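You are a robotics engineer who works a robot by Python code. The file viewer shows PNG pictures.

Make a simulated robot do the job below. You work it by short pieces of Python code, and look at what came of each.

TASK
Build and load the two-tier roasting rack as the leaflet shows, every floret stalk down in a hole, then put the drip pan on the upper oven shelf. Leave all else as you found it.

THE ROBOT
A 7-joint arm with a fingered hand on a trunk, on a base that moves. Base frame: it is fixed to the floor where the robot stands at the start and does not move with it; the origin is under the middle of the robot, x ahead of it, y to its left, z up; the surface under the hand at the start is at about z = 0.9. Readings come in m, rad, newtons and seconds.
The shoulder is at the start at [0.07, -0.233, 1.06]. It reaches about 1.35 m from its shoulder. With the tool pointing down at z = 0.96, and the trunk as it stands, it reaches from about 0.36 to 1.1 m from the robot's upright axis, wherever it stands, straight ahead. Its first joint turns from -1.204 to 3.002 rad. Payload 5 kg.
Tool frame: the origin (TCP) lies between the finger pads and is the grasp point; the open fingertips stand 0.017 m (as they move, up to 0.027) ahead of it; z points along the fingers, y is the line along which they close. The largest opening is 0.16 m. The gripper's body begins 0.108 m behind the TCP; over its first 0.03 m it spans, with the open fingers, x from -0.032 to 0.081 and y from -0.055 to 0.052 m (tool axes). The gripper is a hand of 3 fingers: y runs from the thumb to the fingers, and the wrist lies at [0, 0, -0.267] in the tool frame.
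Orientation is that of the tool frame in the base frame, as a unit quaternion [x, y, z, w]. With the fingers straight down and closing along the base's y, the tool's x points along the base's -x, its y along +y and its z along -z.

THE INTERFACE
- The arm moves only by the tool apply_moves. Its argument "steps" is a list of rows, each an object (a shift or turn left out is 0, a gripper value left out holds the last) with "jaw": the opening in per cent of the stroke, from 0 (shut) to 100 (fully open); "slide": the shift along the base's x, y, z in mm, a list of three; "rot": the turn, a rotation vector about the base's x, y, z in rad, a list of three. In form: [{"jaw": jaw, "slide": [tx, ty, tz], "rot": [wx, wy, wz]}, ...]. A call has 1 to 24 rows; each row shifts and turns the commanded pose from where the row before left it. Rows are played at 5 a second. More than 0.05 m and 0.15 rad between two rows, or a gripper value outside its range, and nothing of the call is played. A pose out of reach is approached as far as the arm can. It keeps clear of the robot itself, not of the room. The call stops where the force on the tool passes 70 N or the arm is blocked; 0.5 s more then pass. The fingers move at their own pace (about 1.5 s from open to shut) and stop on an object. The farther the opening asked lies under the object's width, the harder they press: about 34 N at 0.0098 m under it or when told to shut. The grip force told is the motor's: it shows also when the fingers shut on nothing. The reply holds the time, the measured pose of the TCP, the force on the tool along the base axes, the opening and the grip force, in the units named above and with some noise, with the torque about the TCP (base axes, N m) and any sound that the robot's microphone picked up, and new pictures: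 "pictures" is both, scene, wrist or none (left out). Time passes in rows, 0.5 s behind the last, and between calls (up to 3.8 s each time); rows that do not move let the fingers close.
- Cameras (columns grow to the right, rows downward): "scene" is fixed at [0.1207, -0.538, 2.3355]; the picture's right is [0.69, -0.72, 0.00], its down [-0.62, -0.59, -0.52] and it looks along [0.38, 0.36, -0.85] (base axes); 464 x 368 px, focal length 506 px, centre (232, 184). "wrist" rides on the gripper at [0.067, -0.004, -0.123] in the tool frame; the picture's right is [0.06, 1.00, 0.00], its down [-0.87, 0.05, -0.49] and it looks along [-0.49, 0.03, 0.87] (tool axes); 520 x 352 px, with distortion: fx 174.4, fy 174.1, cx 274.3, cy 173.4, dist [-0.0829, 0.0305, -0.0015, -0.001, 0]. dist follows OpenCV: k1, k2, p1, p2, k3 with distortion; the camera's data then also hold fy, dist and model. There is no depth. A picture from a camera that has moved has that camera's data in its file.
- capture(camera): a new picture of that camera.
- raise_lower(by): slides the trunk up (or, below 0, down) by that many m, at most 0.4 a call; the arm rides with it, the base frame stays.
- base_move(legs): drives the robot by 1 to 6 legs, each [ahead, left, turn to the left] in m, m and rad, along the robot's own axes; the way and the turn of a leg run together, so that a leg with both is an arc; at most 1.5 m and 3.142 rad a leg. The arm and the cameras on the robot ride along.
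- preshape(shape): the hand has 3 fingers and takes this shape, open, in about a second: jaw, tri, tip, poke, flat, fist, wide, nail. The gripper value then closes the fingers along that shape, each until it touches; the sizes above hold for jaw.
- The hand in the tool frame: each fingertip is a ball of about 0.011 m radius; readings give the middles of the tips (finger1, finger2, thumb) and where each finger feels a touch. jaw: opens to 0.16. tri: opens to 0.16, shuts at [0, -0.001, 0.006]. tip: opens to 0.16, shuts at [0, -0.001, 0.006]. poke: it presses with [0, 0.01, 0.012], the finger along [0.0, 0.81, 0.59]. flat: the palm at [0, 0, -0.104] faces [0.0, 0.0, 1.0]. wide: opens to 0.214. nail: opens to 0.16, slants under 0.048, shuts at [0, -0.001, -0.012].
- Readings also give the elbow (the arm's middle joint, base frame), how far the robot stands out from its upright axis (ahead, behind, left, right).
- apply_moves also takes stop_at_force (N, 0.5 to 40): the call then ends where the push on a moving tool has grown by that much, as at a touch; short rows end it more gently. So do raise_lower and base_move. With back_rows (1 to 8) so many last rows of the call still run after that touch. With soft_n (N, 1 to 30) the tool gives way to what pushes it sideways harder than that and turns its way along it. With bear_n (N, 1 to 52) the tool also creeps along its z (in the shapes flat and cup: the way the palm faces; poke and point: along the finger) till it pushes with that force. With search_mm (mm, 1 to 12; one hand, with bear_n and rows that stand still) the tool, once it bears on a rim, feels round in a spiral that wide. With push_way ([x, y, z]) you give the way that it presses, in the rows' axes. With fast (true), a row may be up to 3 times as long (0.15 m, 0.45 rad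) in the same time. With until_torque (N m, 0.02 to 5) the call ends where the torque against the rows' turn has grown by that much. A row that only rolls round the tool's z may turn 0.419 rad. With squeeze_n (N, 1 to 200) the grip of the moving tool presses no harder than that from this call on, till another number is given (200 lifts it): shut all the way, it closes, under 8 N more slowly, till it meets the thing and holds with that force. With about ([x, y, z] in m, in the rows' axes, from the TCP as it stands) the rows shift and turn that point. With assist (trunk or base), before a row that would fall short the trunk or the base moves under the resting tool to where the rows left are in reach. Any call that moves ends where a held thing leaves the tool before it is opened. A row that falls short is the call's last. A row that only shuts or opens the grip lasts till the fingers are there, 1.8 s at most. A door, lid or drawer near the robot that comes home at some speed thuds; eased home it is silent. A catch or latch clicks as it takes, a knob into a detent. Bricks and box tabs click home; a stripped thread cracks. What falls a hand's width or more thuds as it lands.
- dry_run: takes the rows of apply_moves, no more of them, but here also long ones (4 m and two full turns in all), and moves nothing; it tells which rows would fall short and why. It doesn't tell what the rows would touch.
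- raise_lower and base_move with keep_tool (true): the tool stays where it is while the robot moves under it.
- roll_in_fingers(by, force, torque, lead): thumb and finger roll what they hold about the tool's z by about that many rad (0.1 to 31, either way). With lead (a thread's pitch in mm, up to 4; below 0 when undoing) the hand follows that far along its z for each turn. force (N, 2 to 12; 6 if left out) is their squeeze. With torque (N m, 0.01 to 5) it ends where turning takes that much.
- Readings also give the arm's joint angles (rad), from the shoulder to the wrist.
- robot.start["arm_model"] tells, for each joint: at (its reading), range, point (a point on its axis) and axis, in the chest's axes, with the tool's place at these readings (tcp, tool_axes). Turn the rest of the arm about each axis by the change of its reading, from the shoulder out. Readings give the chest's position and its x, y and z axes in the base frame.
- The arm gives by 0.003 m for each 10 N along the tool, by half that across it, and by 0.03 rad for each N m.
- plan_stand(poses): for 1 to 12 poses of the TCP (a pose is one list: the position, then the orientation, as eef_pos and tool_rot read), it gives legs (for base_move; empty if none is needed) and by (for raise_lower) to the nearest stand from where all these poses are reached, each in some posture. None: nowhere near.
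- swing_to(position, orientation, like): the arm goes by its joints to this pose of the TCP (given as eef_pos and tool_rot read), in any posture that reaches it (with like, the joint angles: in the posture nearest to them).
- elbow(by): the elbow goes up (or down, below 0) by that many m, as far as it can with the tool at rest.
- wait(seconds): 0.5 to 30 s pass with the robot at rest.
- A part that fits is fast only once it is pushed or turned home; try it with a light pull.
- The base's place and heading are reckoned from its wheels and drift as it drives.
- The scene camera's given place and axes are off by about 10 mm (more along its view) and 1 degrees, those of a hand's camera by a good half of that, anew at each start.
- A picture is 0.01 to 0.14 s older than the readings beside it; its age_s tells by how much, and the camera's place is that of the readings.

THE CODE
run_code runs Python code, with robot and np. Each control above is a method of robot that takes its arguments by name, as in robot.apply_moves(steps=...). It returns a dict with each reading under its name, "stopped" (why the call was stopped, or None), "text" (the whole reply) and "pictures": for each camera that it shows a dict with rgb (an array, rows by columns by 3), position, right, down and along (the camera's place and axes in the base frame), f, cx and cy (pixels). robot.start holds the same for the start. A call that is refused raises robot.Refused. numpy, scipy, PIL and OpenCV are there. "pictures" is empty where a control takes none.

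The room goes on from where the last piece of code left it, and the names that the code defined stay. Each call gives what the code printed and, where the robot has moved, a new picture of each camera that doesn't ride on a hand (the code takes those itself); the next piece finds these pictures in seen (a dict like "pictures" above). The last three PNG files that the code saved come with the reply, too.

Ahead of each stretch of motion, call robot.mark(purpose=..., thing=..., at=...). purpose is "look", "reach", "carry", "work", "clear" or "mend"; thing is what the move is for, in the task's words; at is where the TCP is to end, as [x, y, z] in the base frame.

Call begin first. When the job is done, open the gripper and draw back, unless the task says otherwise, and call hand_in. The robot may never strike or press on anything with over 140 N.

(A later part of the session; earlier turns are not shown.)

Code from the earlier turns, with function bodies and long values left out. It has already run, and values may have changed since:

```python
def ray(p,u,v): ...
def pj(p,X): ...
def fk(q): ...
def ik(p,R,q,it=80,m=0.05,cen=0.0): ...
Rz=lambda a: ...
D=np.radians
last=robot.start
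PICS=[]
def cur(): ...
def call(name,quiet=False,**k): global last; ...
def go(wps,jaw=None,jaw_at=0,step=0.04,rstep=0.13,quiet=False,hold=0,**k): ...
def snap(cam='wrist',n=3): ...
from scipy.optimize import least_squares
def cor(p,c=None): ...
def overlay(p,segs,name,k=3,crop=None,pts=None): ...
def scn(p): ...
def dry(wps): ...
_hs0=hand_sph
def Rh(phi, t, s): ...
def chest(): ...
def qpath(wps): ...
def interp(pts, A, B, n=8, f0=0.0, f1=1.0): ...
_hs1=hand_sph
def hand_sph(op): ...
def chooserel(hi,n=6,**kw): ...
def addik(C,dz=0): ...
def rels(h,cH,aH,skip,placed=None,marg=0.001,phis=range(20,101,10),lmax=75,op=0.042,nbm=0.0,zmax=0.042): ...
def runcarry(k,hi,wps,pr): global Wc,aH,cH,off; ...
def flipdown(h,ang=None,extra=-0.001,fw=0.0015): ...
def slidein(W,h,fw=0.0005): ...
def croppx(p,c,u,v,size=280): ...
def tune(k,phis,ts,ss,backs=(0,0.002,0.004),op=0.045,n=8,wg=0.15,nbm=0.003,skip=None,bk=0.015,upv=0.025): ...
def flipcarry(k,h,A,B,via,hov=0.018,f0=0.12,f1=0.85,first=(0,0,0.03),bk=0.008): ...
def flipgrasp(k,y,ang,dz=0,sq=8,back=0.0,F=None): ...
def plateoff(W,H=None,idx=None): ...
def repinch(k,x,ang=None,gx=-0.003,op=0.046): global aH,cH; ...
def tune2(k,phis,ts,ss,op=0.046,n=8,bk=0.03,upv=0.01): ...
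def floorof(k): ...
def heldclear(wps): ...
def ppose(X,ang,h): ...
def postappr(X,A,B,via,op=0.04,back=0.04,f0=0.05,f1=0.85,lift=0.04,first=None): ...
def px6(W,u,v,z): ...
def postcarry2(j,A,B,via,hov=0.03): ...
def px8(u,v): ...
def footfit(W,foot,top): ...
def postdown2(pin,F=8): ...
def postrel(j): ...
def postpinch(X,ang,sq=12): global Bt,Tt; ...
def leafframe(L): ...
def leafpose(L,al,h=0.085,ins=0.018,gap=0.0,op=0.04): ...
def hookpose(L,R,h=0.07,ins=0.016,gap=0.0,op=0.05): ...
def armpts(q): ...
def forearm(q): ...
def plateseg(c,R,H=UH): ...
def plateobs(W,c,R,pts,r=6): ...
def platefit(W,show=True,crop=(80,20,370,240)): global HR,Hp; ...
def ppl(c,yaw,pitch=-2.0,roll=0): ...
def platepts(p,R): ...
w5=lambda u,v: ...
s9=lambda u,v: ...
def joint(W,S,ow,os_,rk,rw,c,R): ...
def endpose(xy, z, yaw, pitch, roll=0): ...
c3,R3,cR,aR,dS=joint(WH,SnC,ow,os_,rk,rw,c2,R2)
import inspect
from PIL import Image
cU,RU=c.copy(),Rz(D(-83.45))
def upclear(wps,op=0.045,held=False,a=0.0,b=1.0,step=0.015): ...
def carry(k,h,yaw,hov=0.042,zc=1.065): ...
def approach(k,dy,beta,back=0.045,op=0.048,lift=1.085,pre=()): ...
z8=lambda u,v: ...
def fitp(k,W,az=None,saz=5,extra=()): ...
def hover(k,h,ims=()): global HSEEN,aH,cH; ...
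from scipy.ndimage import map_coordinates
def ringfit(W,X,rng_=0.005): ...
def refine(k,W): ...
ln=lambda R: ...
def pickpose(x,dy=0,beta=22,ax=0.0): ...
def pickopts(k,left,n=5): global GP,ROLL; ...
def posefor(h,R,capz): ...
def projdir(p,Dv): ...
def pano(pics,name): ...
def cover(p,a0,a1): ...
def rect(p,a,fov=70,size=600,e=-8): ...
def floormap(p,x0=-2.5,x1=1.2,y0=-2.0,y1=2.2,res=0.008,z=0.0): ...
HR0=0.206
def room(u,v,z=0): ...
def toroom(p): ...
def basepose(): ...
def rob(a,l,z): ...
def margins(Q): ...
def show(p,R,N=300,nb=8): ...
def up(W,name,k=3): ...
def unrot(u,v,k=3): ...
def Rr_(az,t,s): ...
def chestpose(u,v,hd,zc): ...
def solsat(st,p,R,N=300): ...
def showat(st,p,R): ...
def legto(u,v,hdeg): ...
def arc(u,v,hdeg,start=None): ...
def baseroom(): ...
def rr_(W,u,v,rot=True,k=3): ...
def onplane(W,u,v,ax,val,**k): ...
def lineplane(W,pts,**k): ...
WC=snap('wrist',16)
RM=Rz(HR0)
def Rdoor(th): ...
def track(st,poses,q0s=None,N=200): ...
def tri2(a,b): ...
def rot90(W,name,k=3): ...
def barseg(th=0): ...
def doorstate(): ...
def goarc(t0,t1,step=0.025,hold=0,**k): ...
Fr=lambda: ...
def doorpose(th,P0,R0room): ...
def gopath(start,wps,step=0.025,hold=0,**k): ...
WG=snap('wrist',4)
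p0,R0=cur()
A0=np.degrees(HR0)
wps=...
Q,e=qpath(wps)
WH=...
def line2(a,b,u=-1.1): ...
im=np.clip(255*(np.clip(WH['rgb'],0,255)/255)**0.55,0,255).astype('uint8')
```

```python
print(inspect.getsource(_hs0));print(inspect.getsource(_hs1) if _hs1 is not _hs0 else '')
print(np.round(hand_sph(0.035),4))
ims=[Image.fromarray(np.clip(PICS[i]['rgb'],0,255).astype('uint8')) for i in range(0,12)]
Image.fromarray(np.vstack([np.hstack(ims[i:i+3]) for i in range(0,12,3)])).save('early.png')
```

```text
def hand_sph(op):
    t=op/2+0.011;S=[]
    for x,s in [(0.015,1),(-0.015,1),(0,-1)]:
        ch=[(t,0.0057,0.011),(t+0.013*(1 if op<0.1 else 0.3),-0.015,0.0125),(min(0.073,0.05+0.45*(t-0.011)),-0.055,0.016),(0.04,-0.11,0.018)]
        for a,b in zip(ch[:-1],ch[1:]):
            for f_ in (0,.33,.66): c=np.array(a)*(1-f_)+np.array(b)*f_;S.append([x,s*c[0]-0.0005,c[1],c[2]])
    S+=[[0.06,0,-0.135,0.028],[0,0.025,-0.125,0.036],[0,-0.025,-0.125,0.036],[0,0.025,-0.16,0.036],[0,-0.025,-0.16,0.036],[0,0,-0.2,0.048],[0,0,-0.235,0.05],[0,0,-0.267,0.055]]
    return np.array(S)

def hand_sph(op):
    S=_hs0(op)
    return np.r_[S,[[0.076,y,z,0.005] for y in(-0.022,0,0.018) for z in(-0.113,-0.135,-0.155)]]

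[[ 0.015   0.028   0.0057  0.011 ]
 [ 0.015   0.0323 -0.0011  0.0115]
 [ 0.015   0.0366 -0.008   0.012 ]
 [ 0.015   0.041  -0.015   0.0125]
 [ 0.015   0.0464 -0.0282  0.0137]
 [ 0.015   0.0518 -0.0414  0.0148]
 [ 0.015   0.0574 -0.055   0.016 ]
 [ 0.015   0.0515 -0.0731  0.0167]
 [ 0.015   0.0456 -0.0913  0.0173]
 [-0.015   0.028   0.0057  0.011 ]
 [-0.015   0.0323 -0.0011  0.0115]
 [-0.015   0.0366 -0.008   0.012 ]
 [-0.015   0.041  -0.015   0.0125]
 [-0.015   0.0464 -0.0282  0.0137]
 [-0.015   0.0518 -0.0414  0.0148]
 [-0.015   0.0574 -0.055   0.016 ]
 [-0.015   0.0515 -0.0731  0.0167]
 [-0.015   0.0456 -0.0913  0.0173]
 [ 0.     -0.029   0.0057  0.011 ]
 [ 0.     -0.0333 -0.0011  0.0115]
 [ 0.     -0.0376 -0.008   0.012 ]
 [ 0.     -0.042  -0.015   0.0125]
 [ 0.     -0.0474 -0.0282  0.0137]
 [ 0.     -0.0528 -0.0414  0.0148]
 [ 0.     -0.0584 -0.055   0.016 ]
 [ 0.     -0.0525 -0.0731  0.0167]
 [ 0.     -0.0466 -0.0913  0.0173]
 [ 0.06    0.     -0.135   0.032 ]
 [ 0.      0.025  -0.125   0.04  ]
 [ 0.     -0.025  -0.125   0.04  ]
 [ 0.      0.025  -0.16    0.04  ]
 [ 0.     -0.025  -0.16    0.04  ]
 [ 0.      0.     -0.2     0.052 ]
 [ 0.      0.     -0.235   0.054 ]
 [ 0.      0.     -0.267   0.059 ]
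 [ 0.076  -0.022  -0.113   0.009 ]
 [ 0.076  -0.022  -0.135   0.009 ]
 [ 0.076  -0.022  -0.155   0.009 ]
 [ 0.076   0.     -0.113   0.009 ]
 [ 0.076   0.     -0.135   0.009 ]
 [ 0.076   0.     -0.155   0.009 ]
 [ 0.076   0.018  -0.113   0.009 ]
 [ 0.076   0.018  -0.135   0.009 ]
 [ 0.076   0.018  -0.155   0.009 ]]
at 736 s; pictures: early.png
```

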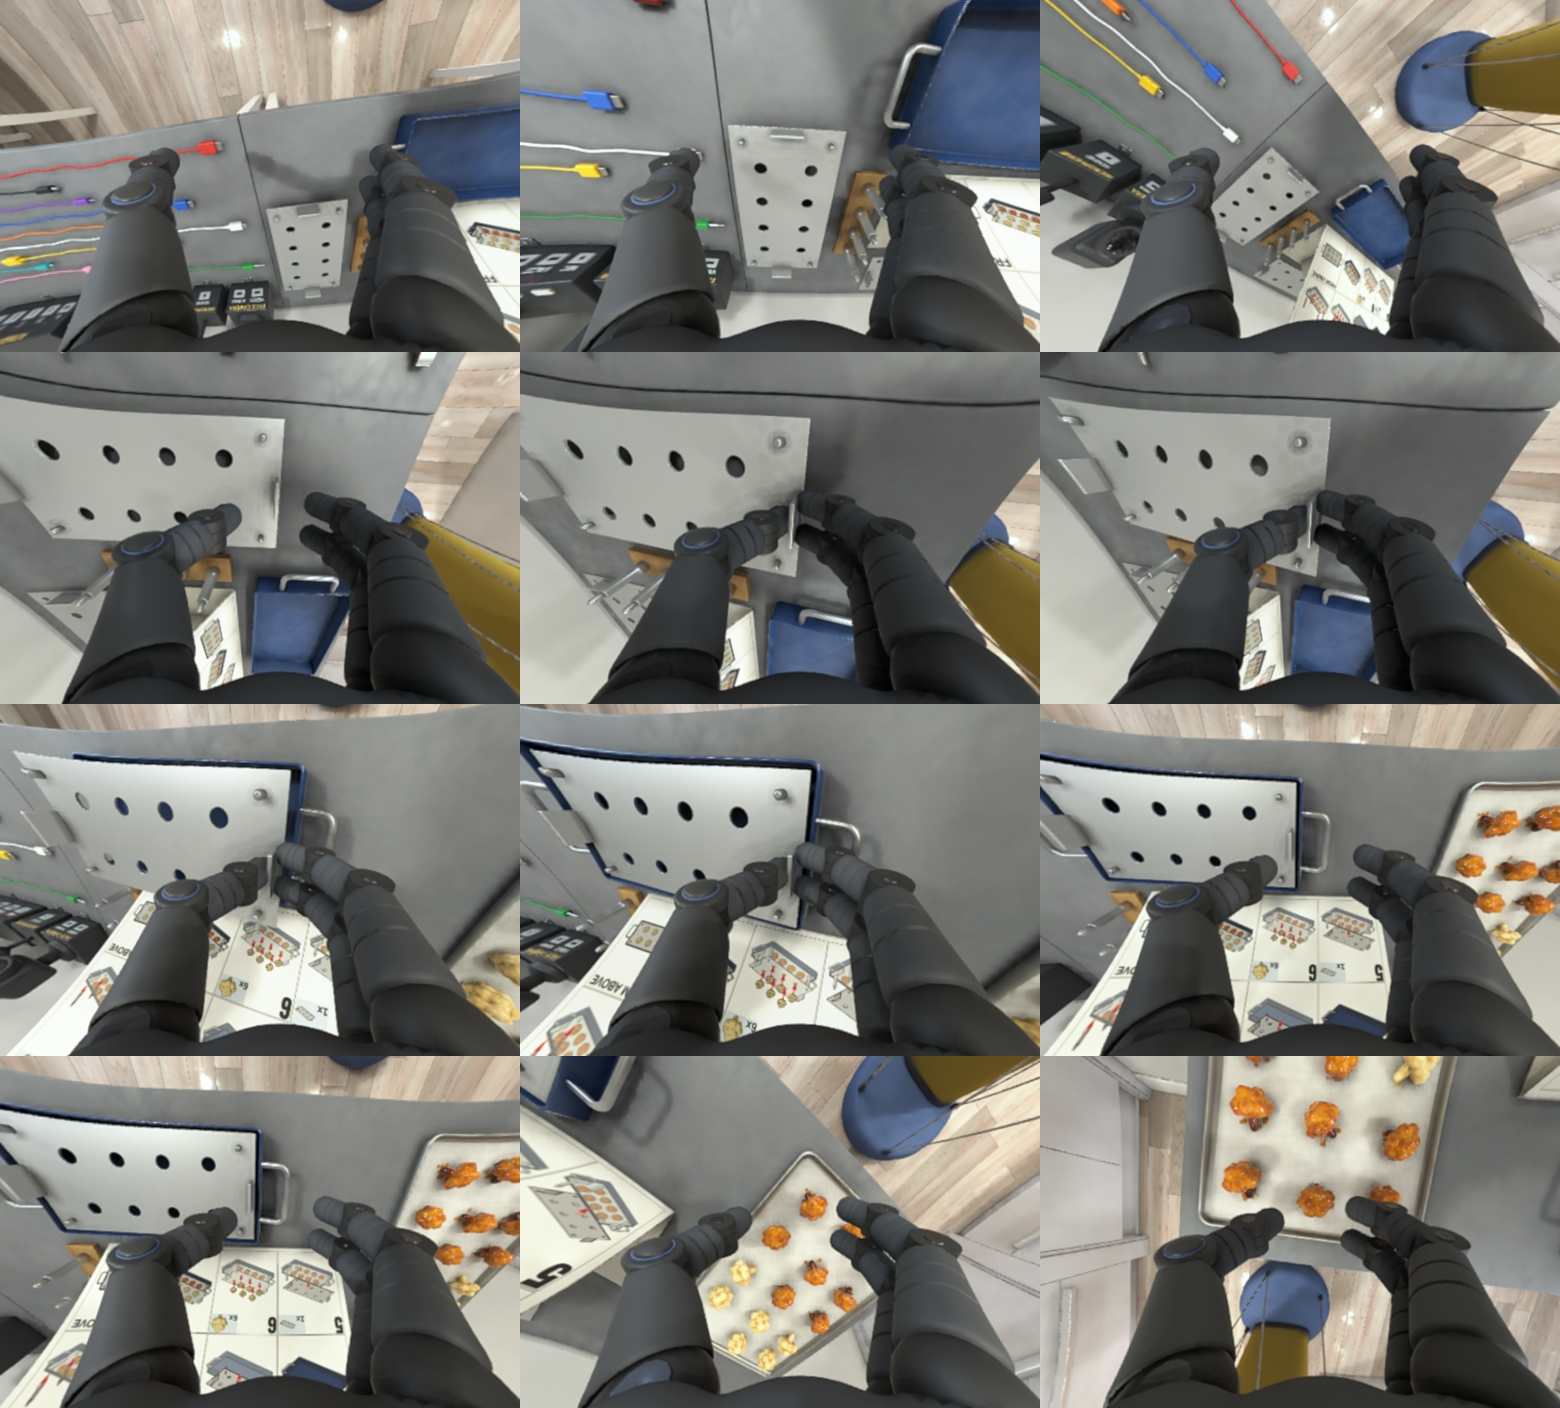

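```python
PC=toroom(cU);PAZ=np.degrees(aR)+90-A0;print(PC,PAZ)
def tippose(T,az,pd,op):
    # T: room position of the midpoint of the two upper fingertips; pd pitch down, degrees
    R=Rh(az,90-pd,90);return RM@(np.array(T)-R@[0,op/2+0.011,0.006]),RM@R
e=np.array([np.cos(D(PAZ)),np.sin(D(PAZ)),0]);B=np.r_[PC[:2],0]
pick=[tippose(B-e*0.14+[0,0,0.975],PAZ,24,0.09),tippose(B-e*0.0705+[0,0,0.9416],PAZ,24,0.09),tippose(B-e*0.135+[0,0,0.9416],PAZ,24,0.09),tippose(B-e*0.135+[0,0,0.945],PAZ,5,0.06),tippose(B-e*0.135+[0,0,0.945],PAZ,-15,0.035),tippose(B-e*0.17+[0,0,0.98],PAZ,-15,0.035)]
for st in [(-0.15,0.1,-5,1.39),(-0.15,0.1,-5,1.5),(-0.1,0.2,-10,1.39),(-0.15,0.25,-20,1.39)]:
    print(st)
    for o in track(st,pick)[:4]:print('  ',*o)
load=[tippose([-1.15,v,z],90,-15,0.035) for v,z in((1.0,0.58),(1.15,0.555),(1.33,0.555),(1.33,0.545),(1.40,0.52))]
for st in [(-0.6,0.48,135,1.0),(-0.6,0.48,135,0.85),(-0.7,0.46,120,0.95),(-0.7,0.46,150,0.95)]:
    print(st)
    for o in track(st,load)[:4]:print('  ',*o)
```

```text
[ 0.6687 -0.1508  0.993 ] -5.166211518307833
(-0.15, 0.1, -5, 1.39)
   0.2 0.0 -15 [-0.3  -0.04 -0.17  2.32  0.27 -0.85 -0.22] [-0.33  0.24 -0.39  2.07  0.46  0.12  0.04] [-0.22 -0.1   0.84] [-0.25 -0.25  0.86]
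   0.2 0.0 14 [-0.21  0.28 -0.44  2.31  0.6  -0.87 -0.11] [-0.24  0.39 -0.57  2.06  0.68  0.09  0.1 ] [-0.18 -0.28  0.85] [-0.21 -0.33  0.87]
   0.21 0.0 38 [-0.02  0.55 -0.76  2.31  0.92 -0.91 -0.01] [-0.12  0.52 -0.78  2.05  0.91  0.04  0.16] [-0.1  -0.42  0.9 ] [-0.15 -0.4   0.89]
   0.21 0.0 57 [ 0.19  0.69 -1.06  2.3   1.15 -0.94  0.06] [-0.05  0.58 -0.9   2.05  1.02  0.01  0.19] [-0.02 -0.49  0.95] [-0.12 -0.43  0.91]
(-0.15, 0.1, -5, 1.5)
   0.35 0.0 -17 [-0.36 -0.05 -0.12  2.14  0.15 -0.62 -0.13] [-0.33  0.18 -0.35  1.85  0.42  0.33  0.09] [-0.26 -0.1   0.96] [-0.25 -0.22  0.97]
   0.38 0.0 14 [-0.28  0.28 -0.42  2.13  0.48 -0.65  0.04] [-0.26  0.32 -0.54  1.84  0.66  0.28  0.19] [-0.22 -0.27  0.97] [-0.22 -0.3   0.97]
   0.4 0.0 45 [-0.01  0.62 -0.88  2.12  0.87 -0.74  0.23] [-0.11  0.48 -0.83  1.81  0.96  0.19  0.31] [-0.1  -0.45  1.03] [-0.15 -0.38  0.99]
   0.39 0.0 56 [ 0.13  0.7  -1.09  2.11  1.   -0.78  0.29] [-0.06  0.52 -0.91  1.81  1.04  0.16  0.34] [-0.05 -0.49  1.06] [-0.13 -0.4   1.  ]
(-0.1, 0.2, -10, 1.39)
   0.16 0.0 -15 [-0.33 -0.09  0.13  2.35 -0.31 -0.85  0.1 ] [-0.43  0.15 -0.1   2.11  0.09  0.16  0.09] [-0.2   0.02  0.85] [-0.27 -0.09  0.87]
   0.16 0.0 -13 [-0.34 -0.07  0.12  2.35 -0.29 -0.85  0.11] [-0.43  0.15 -0.1   2.11  0.1   0.16  0.09] [-0.21  0.01  0.85] [-0.27 -0.1   0.87]
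   0.17 0.0 44 [-0.19  0.66 -0.52  2.35  0.48 -0.86  0.33] [-0.25  0.6  -0.61  2.09  0.74  0.1   0.27] [-0.18 -0.37  0.94] [-0.2  -0.33  0.92]
   0.17 0.0 73 [ 0.25  0.96 -1.16  2.34  0.91 -0.9   0.44] [-0.03  0.76 -0.97  2.07  1.05  0.02  0.35] [-0.04 -0.5   1.06] [-0.12 -0.41  0.97]
(-0.15, 0.25, -20, 1.39)
   0.29 0.0 -21 [-0.14 -0.11  0.08  2.19 -0.45 -0.89  0.12] [-0.23  0.14 -0.17  1.97 -0.03  0.11  0.11] [-0.18  0.07  0.83] [-0.27 -0.04  0.84]
   0.32 0.0 0 [-0.13  0.08 -0.06  2.19 -0.31 -0.87  0.23] [-0.22  0.2  -0.23  1.97  0.05  0.11  0.14] [-0.21 -0.03  0.83] [-0.27 -0.07  0.84]
   0.32 0.0 15 [-0.11  0.25 -0.21  2.19 -0.17 -0.86  0.33] [-0.19  0.28 -0.32  1.97  0.16  0.11  0.19] [-0.22 -0.12  0.85] [-0.27 -0.12  0.85]
   0.33 0.0 75 [ 0.57  0.91 -1.3   2.19  0.48 -0.9   0.83] [ 0.28  0.73 -1.18  1.93  0.97 -0.05  0.49] [-0.11 -0.47  1.09] [-0.15 -0.38  0.97]
(-0.6, 0.48, 135, 1.0)
   0.02 0.0 -21 [ 0.14 -0.38 -0.63  1.32  1.43  0.46 -0.12] [ 0.57 -0.21 -0.16  0.77  1.09  0.43  0.15] [-0.72  0.61  0.5 ] [-0.8   0.85  0.56]
(-0.6, 0.48, 135, 0.85)
   0.02 0.0 -15 [ 0.18 -0.38 -0.71  1.61  1.38  0.38 -0.46] [ 0.53 -0.14 -0.29  1.17  1.08  0.17 -0.11] [-0.73  0.62  0.35] [-0.77  0.86  0.39]
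   0.02 0.0 -13 [ 0.18 -0.38 -0.71  1.61  1.38  0.38 -0.46] [ 0.53 -0.14 -0.29  1.17  1.08  0.17 -0.11] [-0.73  0.62  0.35] [-0.77  0.86  0.39]
(-0.7, 0.46, 120, 0.95)
   0.06 0.0 -16 [-0.01 -0.34 -0.83  1.56  1.25  0.42 -0.31] [ 0.5  -0.21 -0.47  0.96  1.05  0.25  0.1 ] [-0.73  0.56  0.43] [-0.79  0.83  0.49]
   0.07 0.0 -12 [ 0.   -0.33 -0.84  1.56  1.27  0.41 -0.3 ] [ 0.5  -0.21 -0.47  0.96  1.06  0.25  0.1 ] [-0.73  0.56  0.43] [-0.79  0.83  0.49]
(-0.7, 0.46, 150, 0.95)
   0.13 0.0 -20 [-0.07 -0.27 -0.37  1.83  1.24  0.45 -0.37] [ 0.26  0.03  0.06  1.38  0.97  0.2  -0.06] [-0.73  0.57  0.41] [-0.79  0.81  0.42]
   0.15 0.0 -14 [-0.06 -0.25 -0.39  1.83  1.27  0.44 -0.37] [ 0.26  0.03  0.05  1.38  0.97  0.2  -0.06] [-0.73  0.58  0.41] [-0.79  0.81  0.42]
at 736 s; pictures: none, as the robot has not moved
```

```python
res=[]
for ub in (-0.62,-0.75,-0.9,-1.05,-1.25):
  for hd_ in (95,115,135,155):
    for zc in (0.9,1.05):
      for az_,ut in ((90,-1.11),(98,-1.13)):
        e_=np.array([np.cos(D(az_)),np.sin(D(az_)),0]);T=np.array([ut,1.33,0])
        load=[tippose(T+e_*d+[0,0,z],az_,-15,0.035) for d,z in((-0.27,0.56),(-0.14,0.555),(0,0.555),(0.09,0.52))]
        st=(ub,0.455,hd_,zc);c_,Rb_=chestpose(*st)
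        P_=np.array([Rb_.T@(p-c_) for p,R in load]);R_=np.array([Rb_.T@R for p,R in load])
        q=np.array([0.1,0.2,-0.4,1.6,0.5,0.2,0.0]);Qs=[];em=0
        for p,R in zip(P_,R_):
            q,er=ik(p,R,q,it=50,m=0.02,cen=0.1);Qs.append(q);em=max(em,er)
        Qs=np.array(Qs);E=np.array([fk(q)[2][3] for q in Qs])
        res.append((round(margins(Qs).min(),2) if em<0.002 else -1,st,az_,round(np.hypot(E[:,0],E[:,1]).min(),2),np.round(Qs[0],2),np.round(Qs[2],2)))
for ub in (-0.62,-0.75,-0.9,-1.05,-1.25):
  for az_ in (90,98):
    for o in sorted([r_ for r_ in res if r_[1][0]==ub and r_[2]==az_],key=lambda t:-t[0])[:2]:print(*o)
```

```text
0.17 (-0.62, 0.455, 155, 0.9) 90 0.16 [ 0.04 -0.23 -0.22  1.84  1.2   0.36 -0.42] [ 0.24 -0.    0.07  1.61  1.01  0.14 -0.25]
0.13 (-0.62, 0.455, 155, 1.05) 90 0.14 [ 0.02 -0.27 -0.11  1.53  1.21  0.5  -0.11] [ 0.24 -0.04  0.13  1.3   1.01  0.34 -0.01]
0.26 (-0.62, 0.455, 155, 0.9) 98 0.16 [-0.05 -0.14 -0.27  1.94  1.13  0.26 -0.4 ] [ 0.2   0.07  0.01  1.64  0.95  0.05 -0.18]
0.23 (-0.62, 0.455, 155, 1.05) 98 0.14 [-0.07 -0.17 -0.18  1.65  1.13  0.41 -0.11] [0.19 0.03 0.05 1.34 0.95 0.26 0.04]
0.24 (-0.75, 0.455, 155, 0.9) 90 0.13 [-0.18 -0.16 -0.22  2.07  1.17  0.32 -0.43] [ 0.04  0.06  0.13  1.83  0.98  0.05 -0.23]
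0.21 (-0.75, 0.455, 135, 0.9) 90 0.12 [-0.09 -0.19 -0.52  1.92  1.14  0.33 -0.43] [ 0.19 -0.01 -0.25  1.66  1.    0.08 -0.22]
0.33 (-0.75, 0.455, 155, 0.9) 98 0.19 [-0.27 -0.07 -0.24  2.16  1.09  0.24 -0.37] [-0.01  0.13  0.08  1.86  0.91 -0.02 -0.15]
0.32 (-0.75, 0.455, 135, 0.9) 98 0.17 [-0.15 -0.08 -0.54  2.02  1.05  0.23 -0.4 ] [ 0.18  0.07 -0.3   1.69  0.93  0.   -0.15]
0.34 (-0.9, 0.455, 135, 0.9) 90 0.2 [-0.31 -0.06 -0.45  2.17  1.07  0.28 -0.4 ] [-0.01  0.11 -0.15  1.89  0.93 -0.01 -0.18]
0.33 (-0.9, 0.455, 115, 0.9) 90 0.17 [-0.21 -0.07 -0.72  2.04  0.99  0.25 -0.41] [ 0.17  0.03 -0.5   1.72  0.92  0.01 -0.16]
0.42 (-0.9, 0.455, 115, 1.05) 98 0.23 [-0.28  0.02 -0.62  1.83  0.87  0.36 -0.1 ] [ 0.13  0.06 -0.51  1.46  0.82  0.19  0.11]
0.42 (-0.9, 0.455, 135, 1.05) 98 0.26 [-0.4   0.02 -0.37  1.93  0.98  0.38 -0.05] [-0.05  0.15 -0.18  1.62  0.85  0.17  0.11]
0.47 (-1.05, 0.455, 115, 1.05) 90 0.28 [-0.41  0.07 -0.5   1.93  0.91  0.38 -0.06] [-0.02  0.14 -0.35  1.62  0.82  0.18  0.11]
0.42 (-1.05, 0.455, 135, 1.05) 90 0.3 [-0.54  0.02 -0.25  2.01  1.02  0.4   0.02] [-0.22  0.17 -0.01  1.75  0.86  0.16  0.15]
0.54 (-1.05, 0.455, 115, 1.05) 98 0.33 [-0.44  0.18 -0.48  1.98  0.81  0.34  0.01] [-0.02  0.22 -0.38  1.64  0.73  0.16  0.18]
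0.47 (-1.05, 0.455, 135, 1.05) 98 0.36 [-0.61  0.13 -0.25  2.04  0.95  0.38  0.11] [-0.25  0.26 -0.05  1.76  0.8   0.15  0.23]
0.53 (-1.25, 0.455, 95, 1.05) 90 0.37 [-0.42  0.28 -0.49  1.98  0.67  0.31  0.09] [ 0.03  0.25 -0.47  1.6   0.61  0.17  0.23]
0.47 (-1.25, 0.455, 115, 1.05) 90 0.41 [-0.62  0.25 -0.27  2.04  0.85  0.35  0.18] [-0.2   0.33 -0.16  1.73  0.71  0.15  0.3 ]
0.52 (-1.25, 0.455, 95, 1.05) 98 0.4 [-0.43  0.39 -0.45  2.    0.57  0.31  0.19] [ 0.04  0.3  -0.48  1.61  0.5   0.19  0.3 ]
0.47 (-1.25, 0.455, 115, 1.05) 98 0.45 [-0.67  0.36 -0.23  2.05  0.78  0.36  0.29] [-0.21  0.41 -0.19  1.73  0.65  0.17  0.38]
at 736 s; pictures: none, as the robot has not moved
```

```python
ST=(-0.16,0.2,-15,1.387)
pre=tippose(B-e*0.16+[0,0,0.985],PAZ,20,0.09)
c_,Rb_=chestpose(*ST);prel=(Rb_.T@(pre[0]-c_),Rb_.T@pre[1]);print(prel[0])
for o in track(ST,[pre]+pick)[:4]:print('  ',*o)
cb,Rb=chest();b=basepose();tgt=(np.r_[b[:2],cb[2]]+Rz(b[2])@([0.009,-0.009,0]+prel[0]),Rz(b[2])@prel[1]);print(toroom(tgt[0]))
wps=[tgt];Q,er=qpath(wps);print(np.round(Q[::3],2),er,dry(wps)[:200])
def simlegs(legs,pts,n=8):
    b=basepose().copy()
    for a,l,dh in legs:
        for s in np.linspace(0,1,n+1)[1:]:
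            w=Rz(b[2]+dh*s/2)@np.array([a,l,0])*s*np.sinc(dh*s/2/np.pi);bb=np.r_[b[:2]+w[:2],b[2]+dh*s]
            print(np.round(toroom(np.r_[bb[:2],0])[:2],2),round(np.degrees(bb[2]-HR0)),[np.round(toroom(np.r_[bb[:2],0]+Rz(bb[2])@np.r_[p,0])[:2],2) for p in pts])
        b=bb
    return b
l1=arc(-0.24,0.42,-15);b1=np.r_[room(-0.24,0.42)[:2],HR0+D(-15)];l2=arc(-0.16,0.2,-15,b1);print(l1,l2)
simlegs([l1,l2],[prel[0][:2]+[0.04,0],[-0.08,-0.35]])
```

```text
[ 0.7002 -0.1469 -0.4526]
   0.26 0.0 -16 [-0.24 -0.07 -0.    2.26 -0.22 -0.8   0.03] [-0.25  0.21 -0.27  2.01  0.17  0.1   0.11] [-0.23  0.01  0.84] [-0.27 -0.13  0.85]
   0.26 0.0 -10 [-0.24 -0.02 -0.04  2.26 -0.17 -0.8   0.05] [-0.25  0.22 -0.28  2.01  0.19  0.1   0.12] [-0.24 -0.01  0.83] [-0.27 -0.13  0.85]
   0.26 0.0 45 [ 0.03  0.66 -0.71  2.25  0.5  -0.82  0.36] [-0.02  0.58 -0.78  1.99  0.75  0.02  0.31] [-0.19 -0.38  0.93] [-0.2  -0.33  0.91]
   0.27 0.0 75 [ 0.53  0.89 -1.4   2.24  0.89 -0.88  0.53] [ 0.23  0.71 -1.16  1.97  1.05 -0.07  0.41] [-0.06 -0.5   1.06] [-0.12 -0.41  0.96]
[-0.6441  1.0024  0.536 ]
[[ 0.04  0.01 -0.64  2.1   1.12 -0.43 -2.05]
 [-0.01  0.04 -0.55  2.19  1.   -0.7  -1.51]
 [-0.06  0.29 -0.5   2.25  0.63 -0.9  -0.5 ]] 1.14829044149656e-05 every row is in reach
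[-0.31568532165852226, 0.18469582542631802, -2.9957993877991496] [0.13421425602568005, -0.19179815817539334, 0.0]
[-0.04  0.54] 135 [array([-0.46,  1.16]), array([0.27, 0.73])]
[-0.03  0.49] 114 [array([-0.2 ,  1.23]), array([0.32, 0.56])]
[-0.05  0.45] 92 [array([0.07, 1.19]), array([0.31, 0.38])]
[-0.07  0.41] 71 [array([0.31, 1.06]), array([0.23, 0.22])]
[-0.11  0.39] 49 [array([0.48, 0.86]), array([0.1, 0.1])]
[-0.16  0.38] 28 [array([0.56, 0.6 ]), array([-0.07,  0.04])]
[-0.2   0.39] 6 [array([0.55, 0.33]), array([-0.24,  0.04])]
[-0.24  0.42] -15 [array([0.44, 0.09]), array([-0.41,  0.1 ])]
[-0.23  0.39] -15 [array([0.45, 0.06]), array([-0.4 ,  0.08])]
[-0.22  0.36] -15 [array([0.46, 0.03]), array([-0.39,  0.05])]
[-0.21  0.34] -15 [array([0.47, 0.  ]), array([-0.38,  0.02])]
[-0.2   0.31] -15 [array([ 0.48, -0.02]), array([-0.37, -0.01])]
[-0.19  0.28] -15 [array([ 0.49, -0.05]), array([-0.36, -0.03])]
[-0.18  0.25] -15 [array([ 0.5 , -0.08]), array([-0.35, -0.06])]
[-0.17  0.23] -15 [array([ 0.51, -0.11]), array([-0.34, -0.09])]
[-0.16  0.2 ] -15 [array([ 0.52, -0.13]), array([-0.33, -0.12])]
at 736 s; pictures: scene
```

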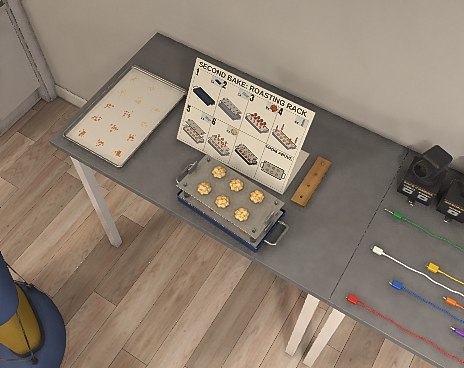

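```python
robot.mark(purpose='reach',thing='drip pan',at=[float(v) for v in pick[1][0]])
r=call('raise_lower',by=0.4)
cb,Rb=chest();b=basepose();tgt=(np.r_[b[:2],cb[2]]+Rz(b[2])@([0.009,-0.009,0]+prel[0]),Rz(b[2])@prel[1])
r=go([tgt],jaw=56,step=0.04,rstep=0.145);print(toroom(cur()[0]),toroom(last['elbow']),last['stands out'])
l1=arc(-0.26,0.44,-15);b1=np.r_[room(-0.26,0.44)[:2],HR0+D(-15)];l2=arc(-0.18,0.2,-15,b1)
r=call('base_move',legs=[l1,l2]);print(baseroom(),toroom(cur()[0]),toroom(last['elbow']))
WI=snap('wrist',12)
def panseg(c,R):
    L=lambda x,y,z:c+R@[x,y,z-0.093]
    s=plateseg(c,R)[:1]+plateseg(c,R)[-2:]
    for z in (0.0,0.0355):s.append([L(sx*.1565,sy*.0815,z) for sx,sy in[(1,1),(1,-1),(-1,-1),(-1,1),(1,1)]])
    s+=[[L(sx*.132,sy*.058,0.031),L(sx*.132,sy*.058,0.104)] for sx in(1,-1) for sy in(1,-1)]
    return s
overlay(WI,panseg(cU,RU)+[[room(0.568,-0.5,0.9),room(0.568,0.3,0.9)]],'w.png',3)
```

```text
t 741.5 pos [-0.8832, 0.8185, 1.0178] F [0.3, 0.7, -0.4] M [0.0, 0.04, -0.01] open 0.1082 grip 0.1 q [ 0.08  0.06 -0.7   2.11  1.19 -0.45 -2.05] stopped None
t 744.8 pos [-0.8354, 0.8472, 0.936] F [0.3, 1.1, -0.5] M [0.0, 0.0, 0.01] open 0.0895 grip 0.0 q [-0.12  0.42 -0.41  2.25  0.24 -0.83  0.24] stopped None
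  > joints allow a turn about the tool's z of: [2.618, -3.491]
[-0.6444  1.0002  0.936 ] [0.0836 1.0094 0.8695] [0.755, 0.28, 0.28, 0.542]
t 753.8 pos [0.5114, 0.0185, 0.9358] F [0.7, 1.0, 0.2] M [-0.03, -0.03, 0.01] open 0.0895 grip 0.0 q [-0.12  0.42 -0.41  2.25  0.25 -0.82  0.23] stopped None
  > cut short: leg 1
[ -0.1616   0.2016 348.1971] [ 0.5044 -0.0865  0.9358] [-0.2077 -0.2459  0.8677]
at 754 s; pictures: scene, w.png
```

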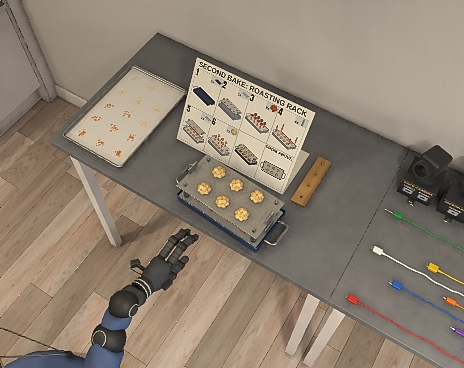

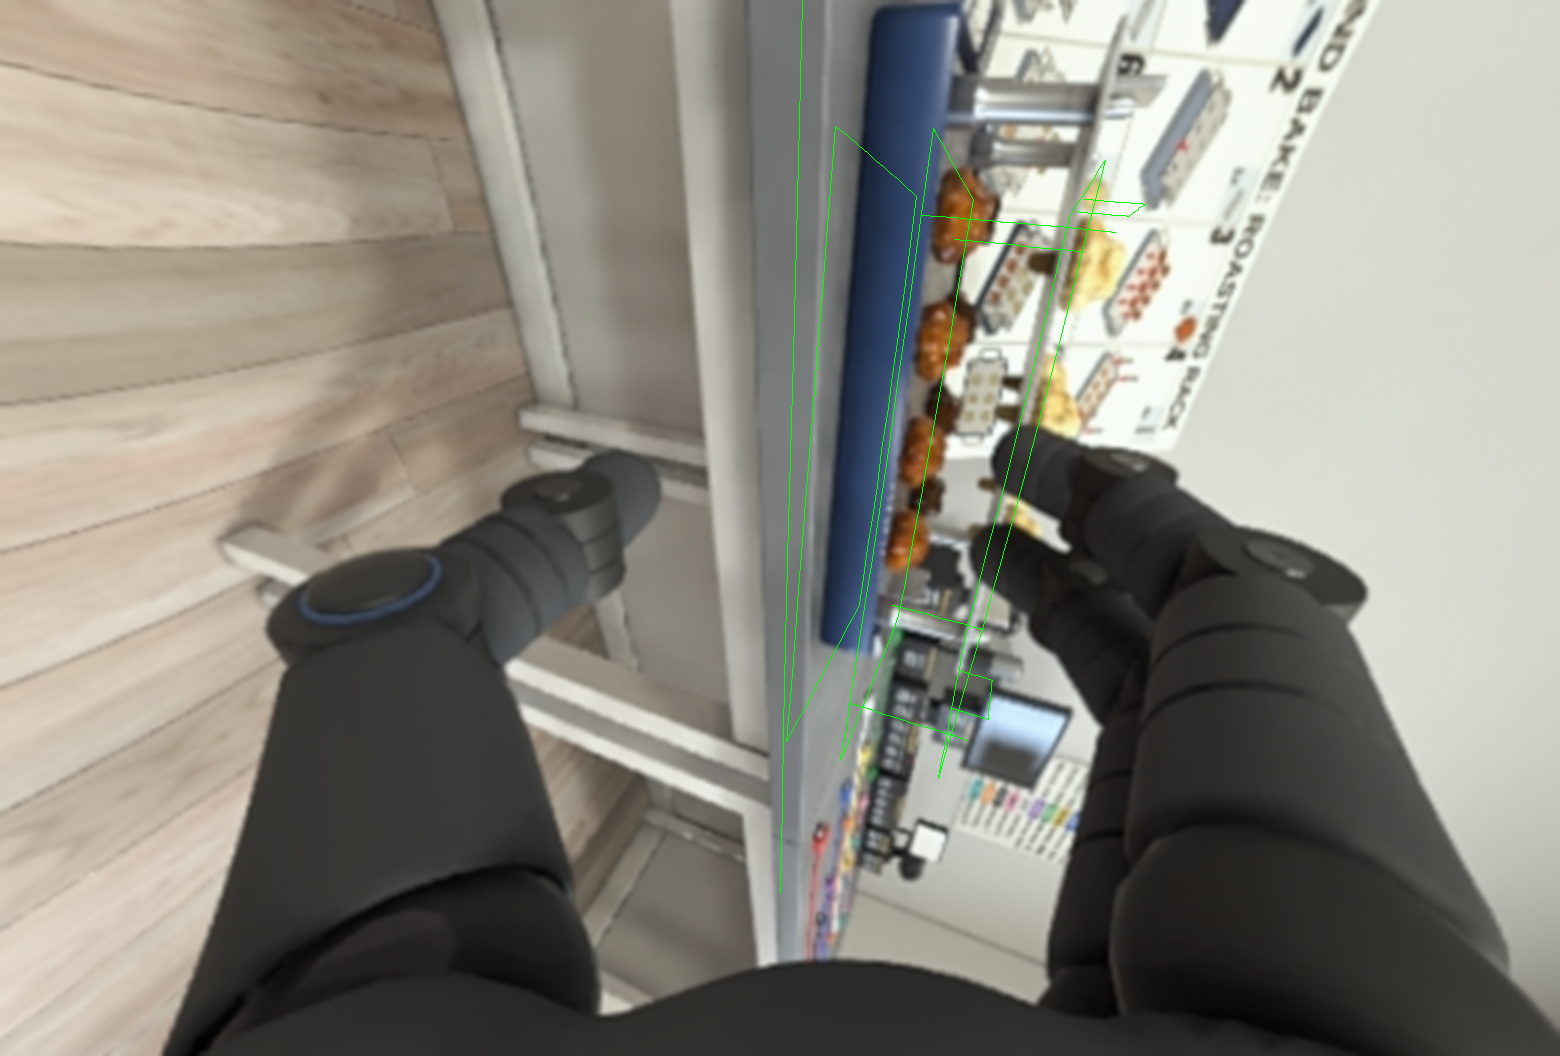

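```python
print(r['text'])
WI=snap('wrist',20)
im=Image.fromarray(np.clip(WI['rgb'],0,255).astype('uint8'))
im.crop((240,0,400,120)).resize((1600,1200),Image.LANCZOS).save('w.png')
im.crop((240,130,380,240)).resize((1400,1100),Image.LANCZOS).save('w2.png')
```

```text
time_s: 753.8
eef_pos: [0.5114, 0.0185, 0.9358]
tool_rot: [0.527, 0.628, 0.438, 0.369]
wrist_force: [0.7, 1.0, 0.2]
moment: [-0.03, -0.03, 0.01]
opening: 0.0895
grip_force: 0.0
shape: tip
fingertips: [[0.0154, 0.0551, 0.0059], [-0.0149, 0.0552, 0.0065], [0.0, -0.0566, 0.0048]]
joint angles: [-0.12, 0.417, -0.414, 2.253, 0.251, -0.817, 0.229]
elbow: [-0.153, -0.2832, 0.8677]
trunk travel left (down, up): [-0.778, 0.162]
robot x, y, heading: [-0.1994, 0.1643, 0.0]
stands out: [0.753, 0.28, 0.28, 0.54]
chest position: [-0.1978, 0.1621, 1.3878]
chest axes: [[1.0, 0.0037, -0.0011], [-0.0037, 1.0, 0.0025], [0.0011, -0.0024, 1.0]]
cut short: leg 1
at 754 s; pictures: w.png, w2.png
```

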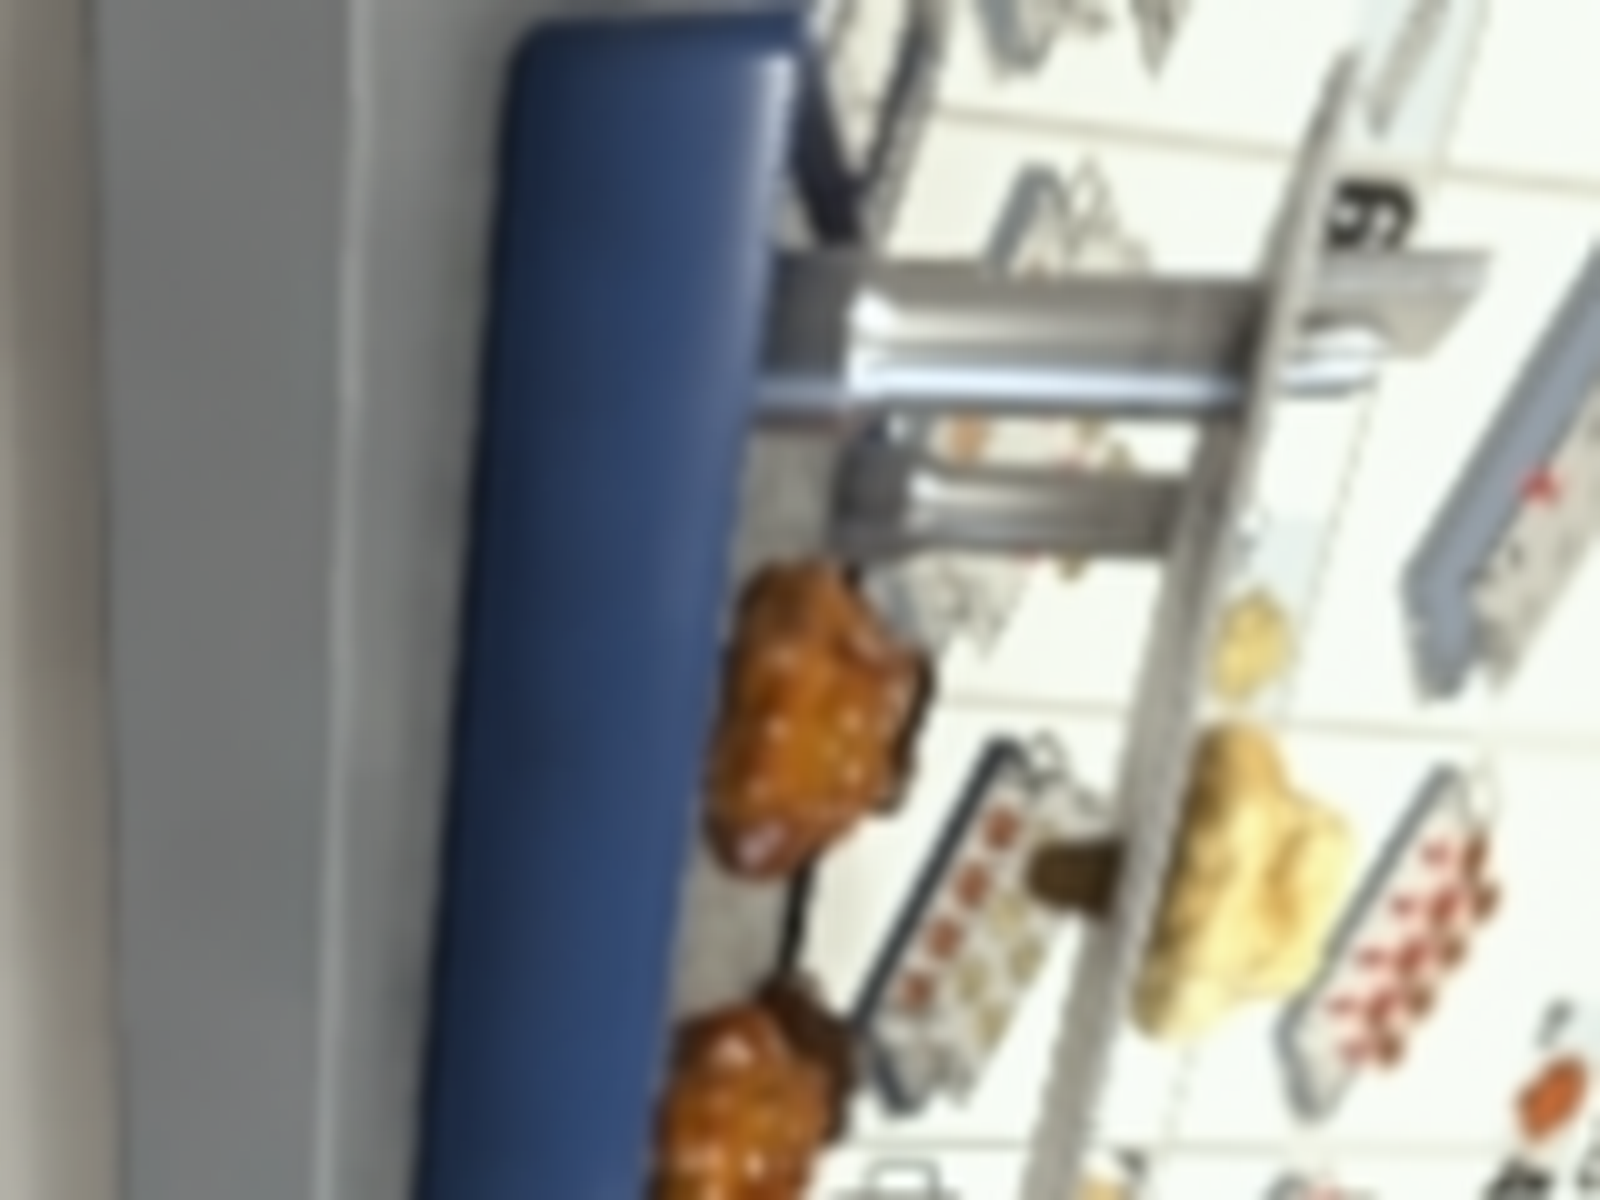

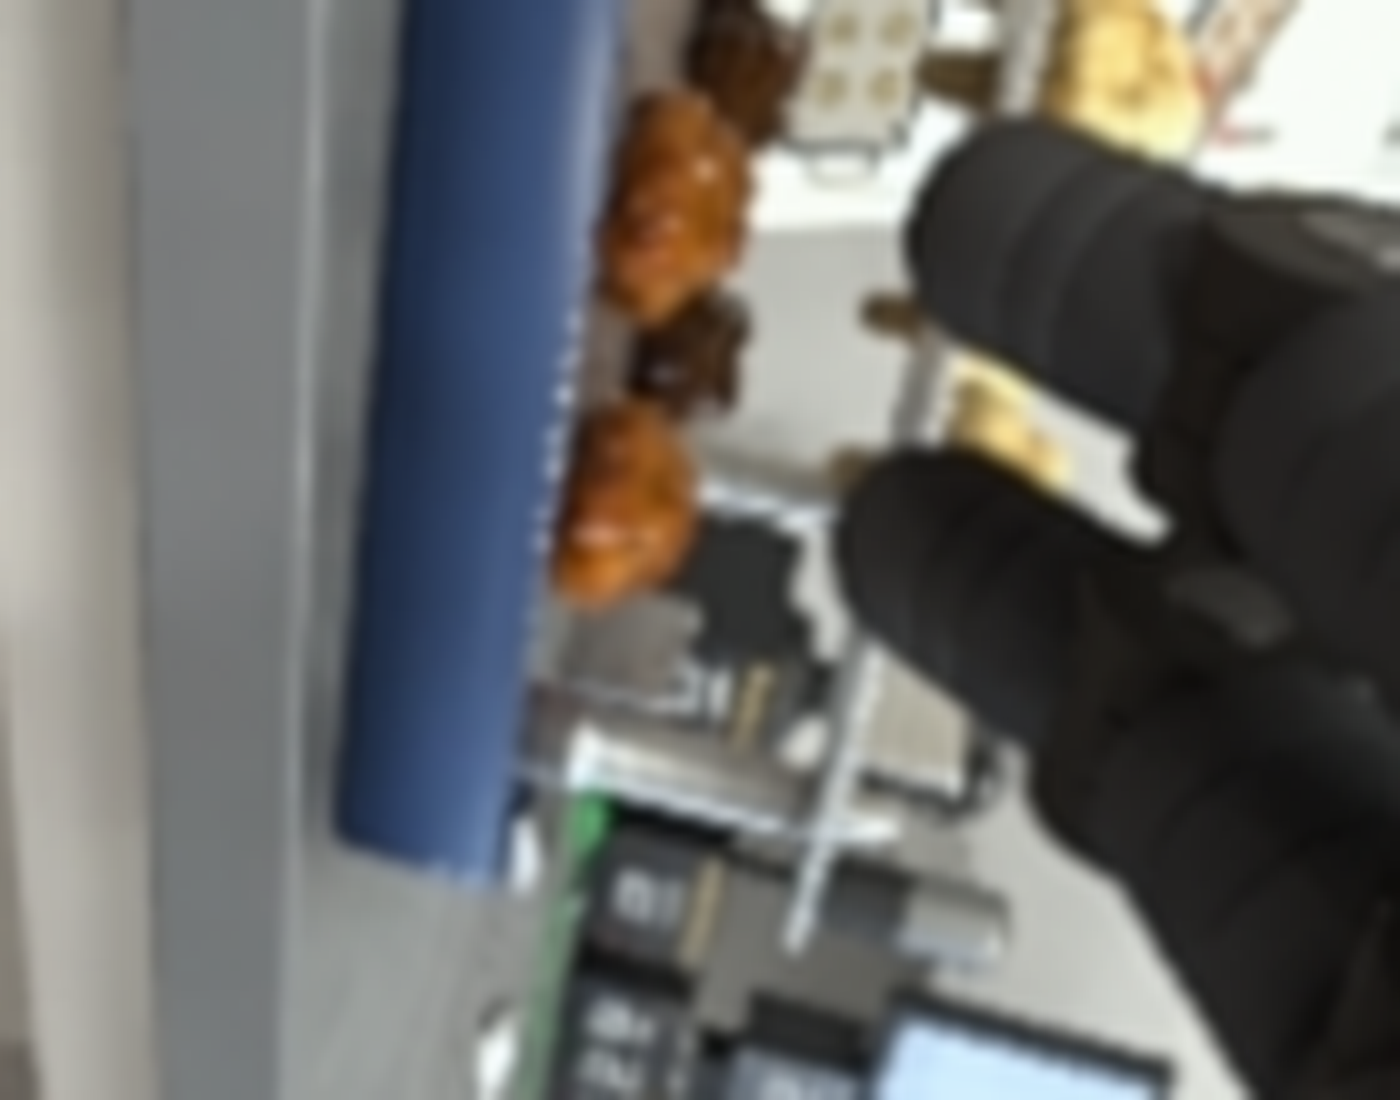

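```python
c1=lambda u,v:np.array([240+(u+.5)/10-.5,(v+.5)/10-.5]);c2=lambda u,v:np.array([240+(u+.5)/10-.5,130+(v+.5)/10-.5])
obs=[((-.132,-.058,0.0115),c1(1383,352)),((.132,-.058,0.0115),c2(900,830)),((-.1525,-.076,-0.001),c1(1348,62)),((.1525,-.076,-0.001),c2(793,948)),((-.148,-.02,.024),c1(1493,255)),((-.148,.02,.024),c1(1430,350)),((-.132,.058,-.05),c1(893,497)),((-.132,-.058,-.05),c1(865,335)),((.132,-.058,-.05),c2(585,738))]
pc=cor(WI)
def res(x):
    R=Rz(x[3]);return np.r_[np.concatenate([pj(pc,x[:3]+R@X)[0]-uv for X,uv in obs]),(x[2]-0.993)/0.004]
f=least_squares(res,np.r_[cU+[0,0.06,0],aR],x_scale=[1e-3]*3+[0.01]);print(f.x,np.degrees(f.x[3]),np.round(f.fun,1))
cN,RN=f.x[:3].copy(),Rz(f.x[3])
def loc(X):return RN.T@(X-cN)+[0,0,0.093]
def onloc(W,uv,ax,val):
    o=cor(W)['position'];d=ray(cor(W),*uv);o=loc(o);d=RN.T@d;return np.round(o+d*(val-o[ax])/d[ax],4)
print('cam',loc(pc['position']))
print('pan bottom',[onloc(WI,uv,1,-0.0815) for uv in (c1(497,200),c1(450,750),c1(415,1190),c2(370,400),c2(335,820))])
print('rim',[onloc(WI,uv,1,-0.0815) for uv in (c1(780,200),c1(745,450),c1(678,900),c2(600,200),c2(530,640))])
print('table edge',[onloc(WI,uv,2,0.0) for uv in (c1(357,20),c1(342,600),c1(328,1180),c2(310,200),c2(290,1000))])
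print('table low edge',[onloc(WI,uv,1,-0.10) for uv in (c1(90,20),c1(125,1180),c2(140,400))])
overlay(WI,panseg(cN,RN),'w.png',5,(220,0,420,260))
```

```text
[ 0.7144  0.0419  0.9913 -1.395 ] -79.92785652273034 [ 0.7  0.2 -0.4 -0.9  1.3 -1.1  0.1 -0.  -0.4  1.5 -0.4 -0.2  1.5  0.  -1.8  0.7 -1.  -0.3 -0.4]
cam [-0.0797 -0.325   0.0776]
pan bottom [array([-0.1403, -0.0815,  0.0038]), array([-0.0831, -0.0815,  0.0035]), array([-0.0266, -0.0815,  0.0037]), array([ 0.0567, -0.0815,  0.0034]), array([ 0.1488, -0.0815,  0.0034])]
rim [array([-0.1401, -0.0815,  0.0363]), array([-0.1169, -0.0815,  0.0363]), array([-0.068 , -0.0815,  0.0356]), array([ 0.0145, -0.0815,  0.0365]), array([ 0.0958, -0.0815,  0.0357])]
table edge [array([-0.1446, -0.12  ,  0.    ]), array([-0.0967, -0.1152,  0.    ]), array([-0.0321, -0.1082,  0.    ]), array([ 0.0126, -0.1076,  0.    ]), array([ 0.1909, -0.0906,  0.    ])]
table low edge [array([-0.152 , -0.1   , -0.0388]), array([-0.0263, -0.1   , -0.0331]), array([ 0.0559, -0.1   , -0.0297])]
at 754 s; pictures: w.png
```

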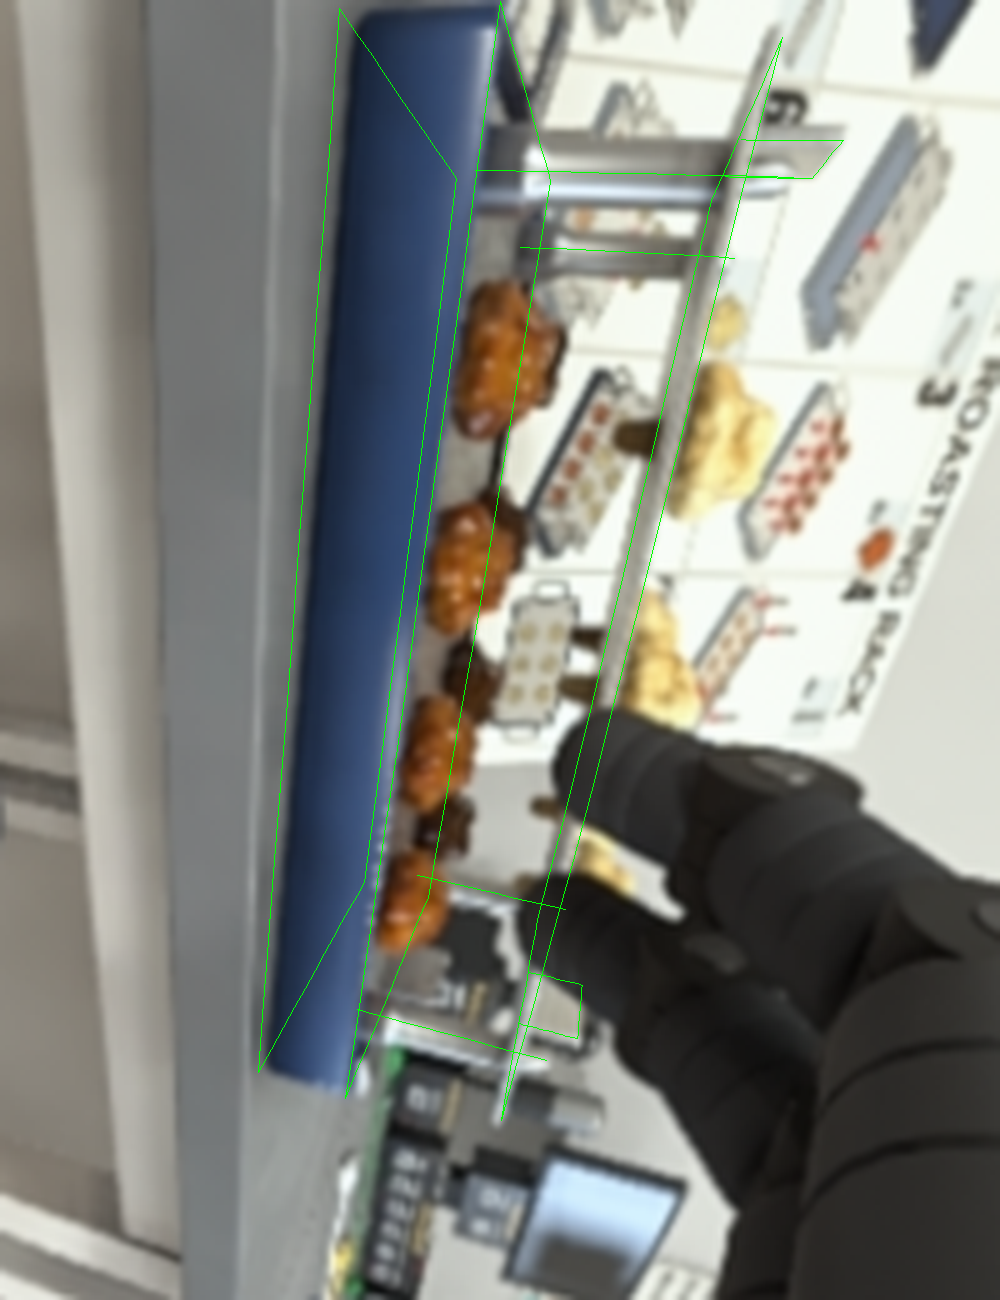

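```python
def edgefit(W,c,R,z,y0,xs,wd=0.012):
    out=[];pc=cor(W) if 'dist' in W else W;g=np.asarray(W['rgb'],float)
    for x in xs:
        ys=y0+0.09*x+np.linspace(-wd,wd,49);P=np.array([c+R@[x,y,0] for y in ys]);P[:,2]=z;uv=pj(pc,P)
        if uv.min()<1 or uv[:,0].max()>g.shape[1]-2 or uv[:,1].max()>g.shape[0]-2:continue
        v=map_coordinates(g[...,0]-0.6*g[...,2],[uv[:,1],uv[:,0]],order=3);d=np.abs(np.gradient(v));out.append((x,round(ys[np.argmax(d[2:-2])+2],4)))
    return out
Wtop=PICS[201];print(Wtop['tcp'])
off=np.array([-0.0015,0.002,0])
print(edgefit(Wtop,cU+off,RU,0.9003,-0.106,np.linspace(-0.2,0.1,7)))
seg=panseg(cU+off,RU)+[[np.r_[(cU+off+RU@[x,-0.106+0.09*x,0])[:2],0.9003] for x in(-0.3,0.3)]]
overlay(Wtop,seg,'w.png',4,(120,0,400,200))
S=snap('scene',16);overlay(scn(S),panseg(cU,RU)+[[np.r_[(cU+RU@[x,-0.106+0.09*x,0])[:2],0.9003] for x in(-0.3,0.3)]],'s.png',10,(150,150,300,290))
```

```text
[0.6386 0.0601 1.0653]
[(np.float64(-0.09999999999999999), np.float64(-0.116)), (np.float64(-0.04999999999999999), np.float64(-0.1115)), (np.float64(2.7755575615628914e-17), np.float64(-0.107)), (np.float64(0.050000000000000044), np.float64(-0.1025)), (np.float64(0.1), np.float64(-0.098))]
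at 754 s; pictures: w.png, s.png
```

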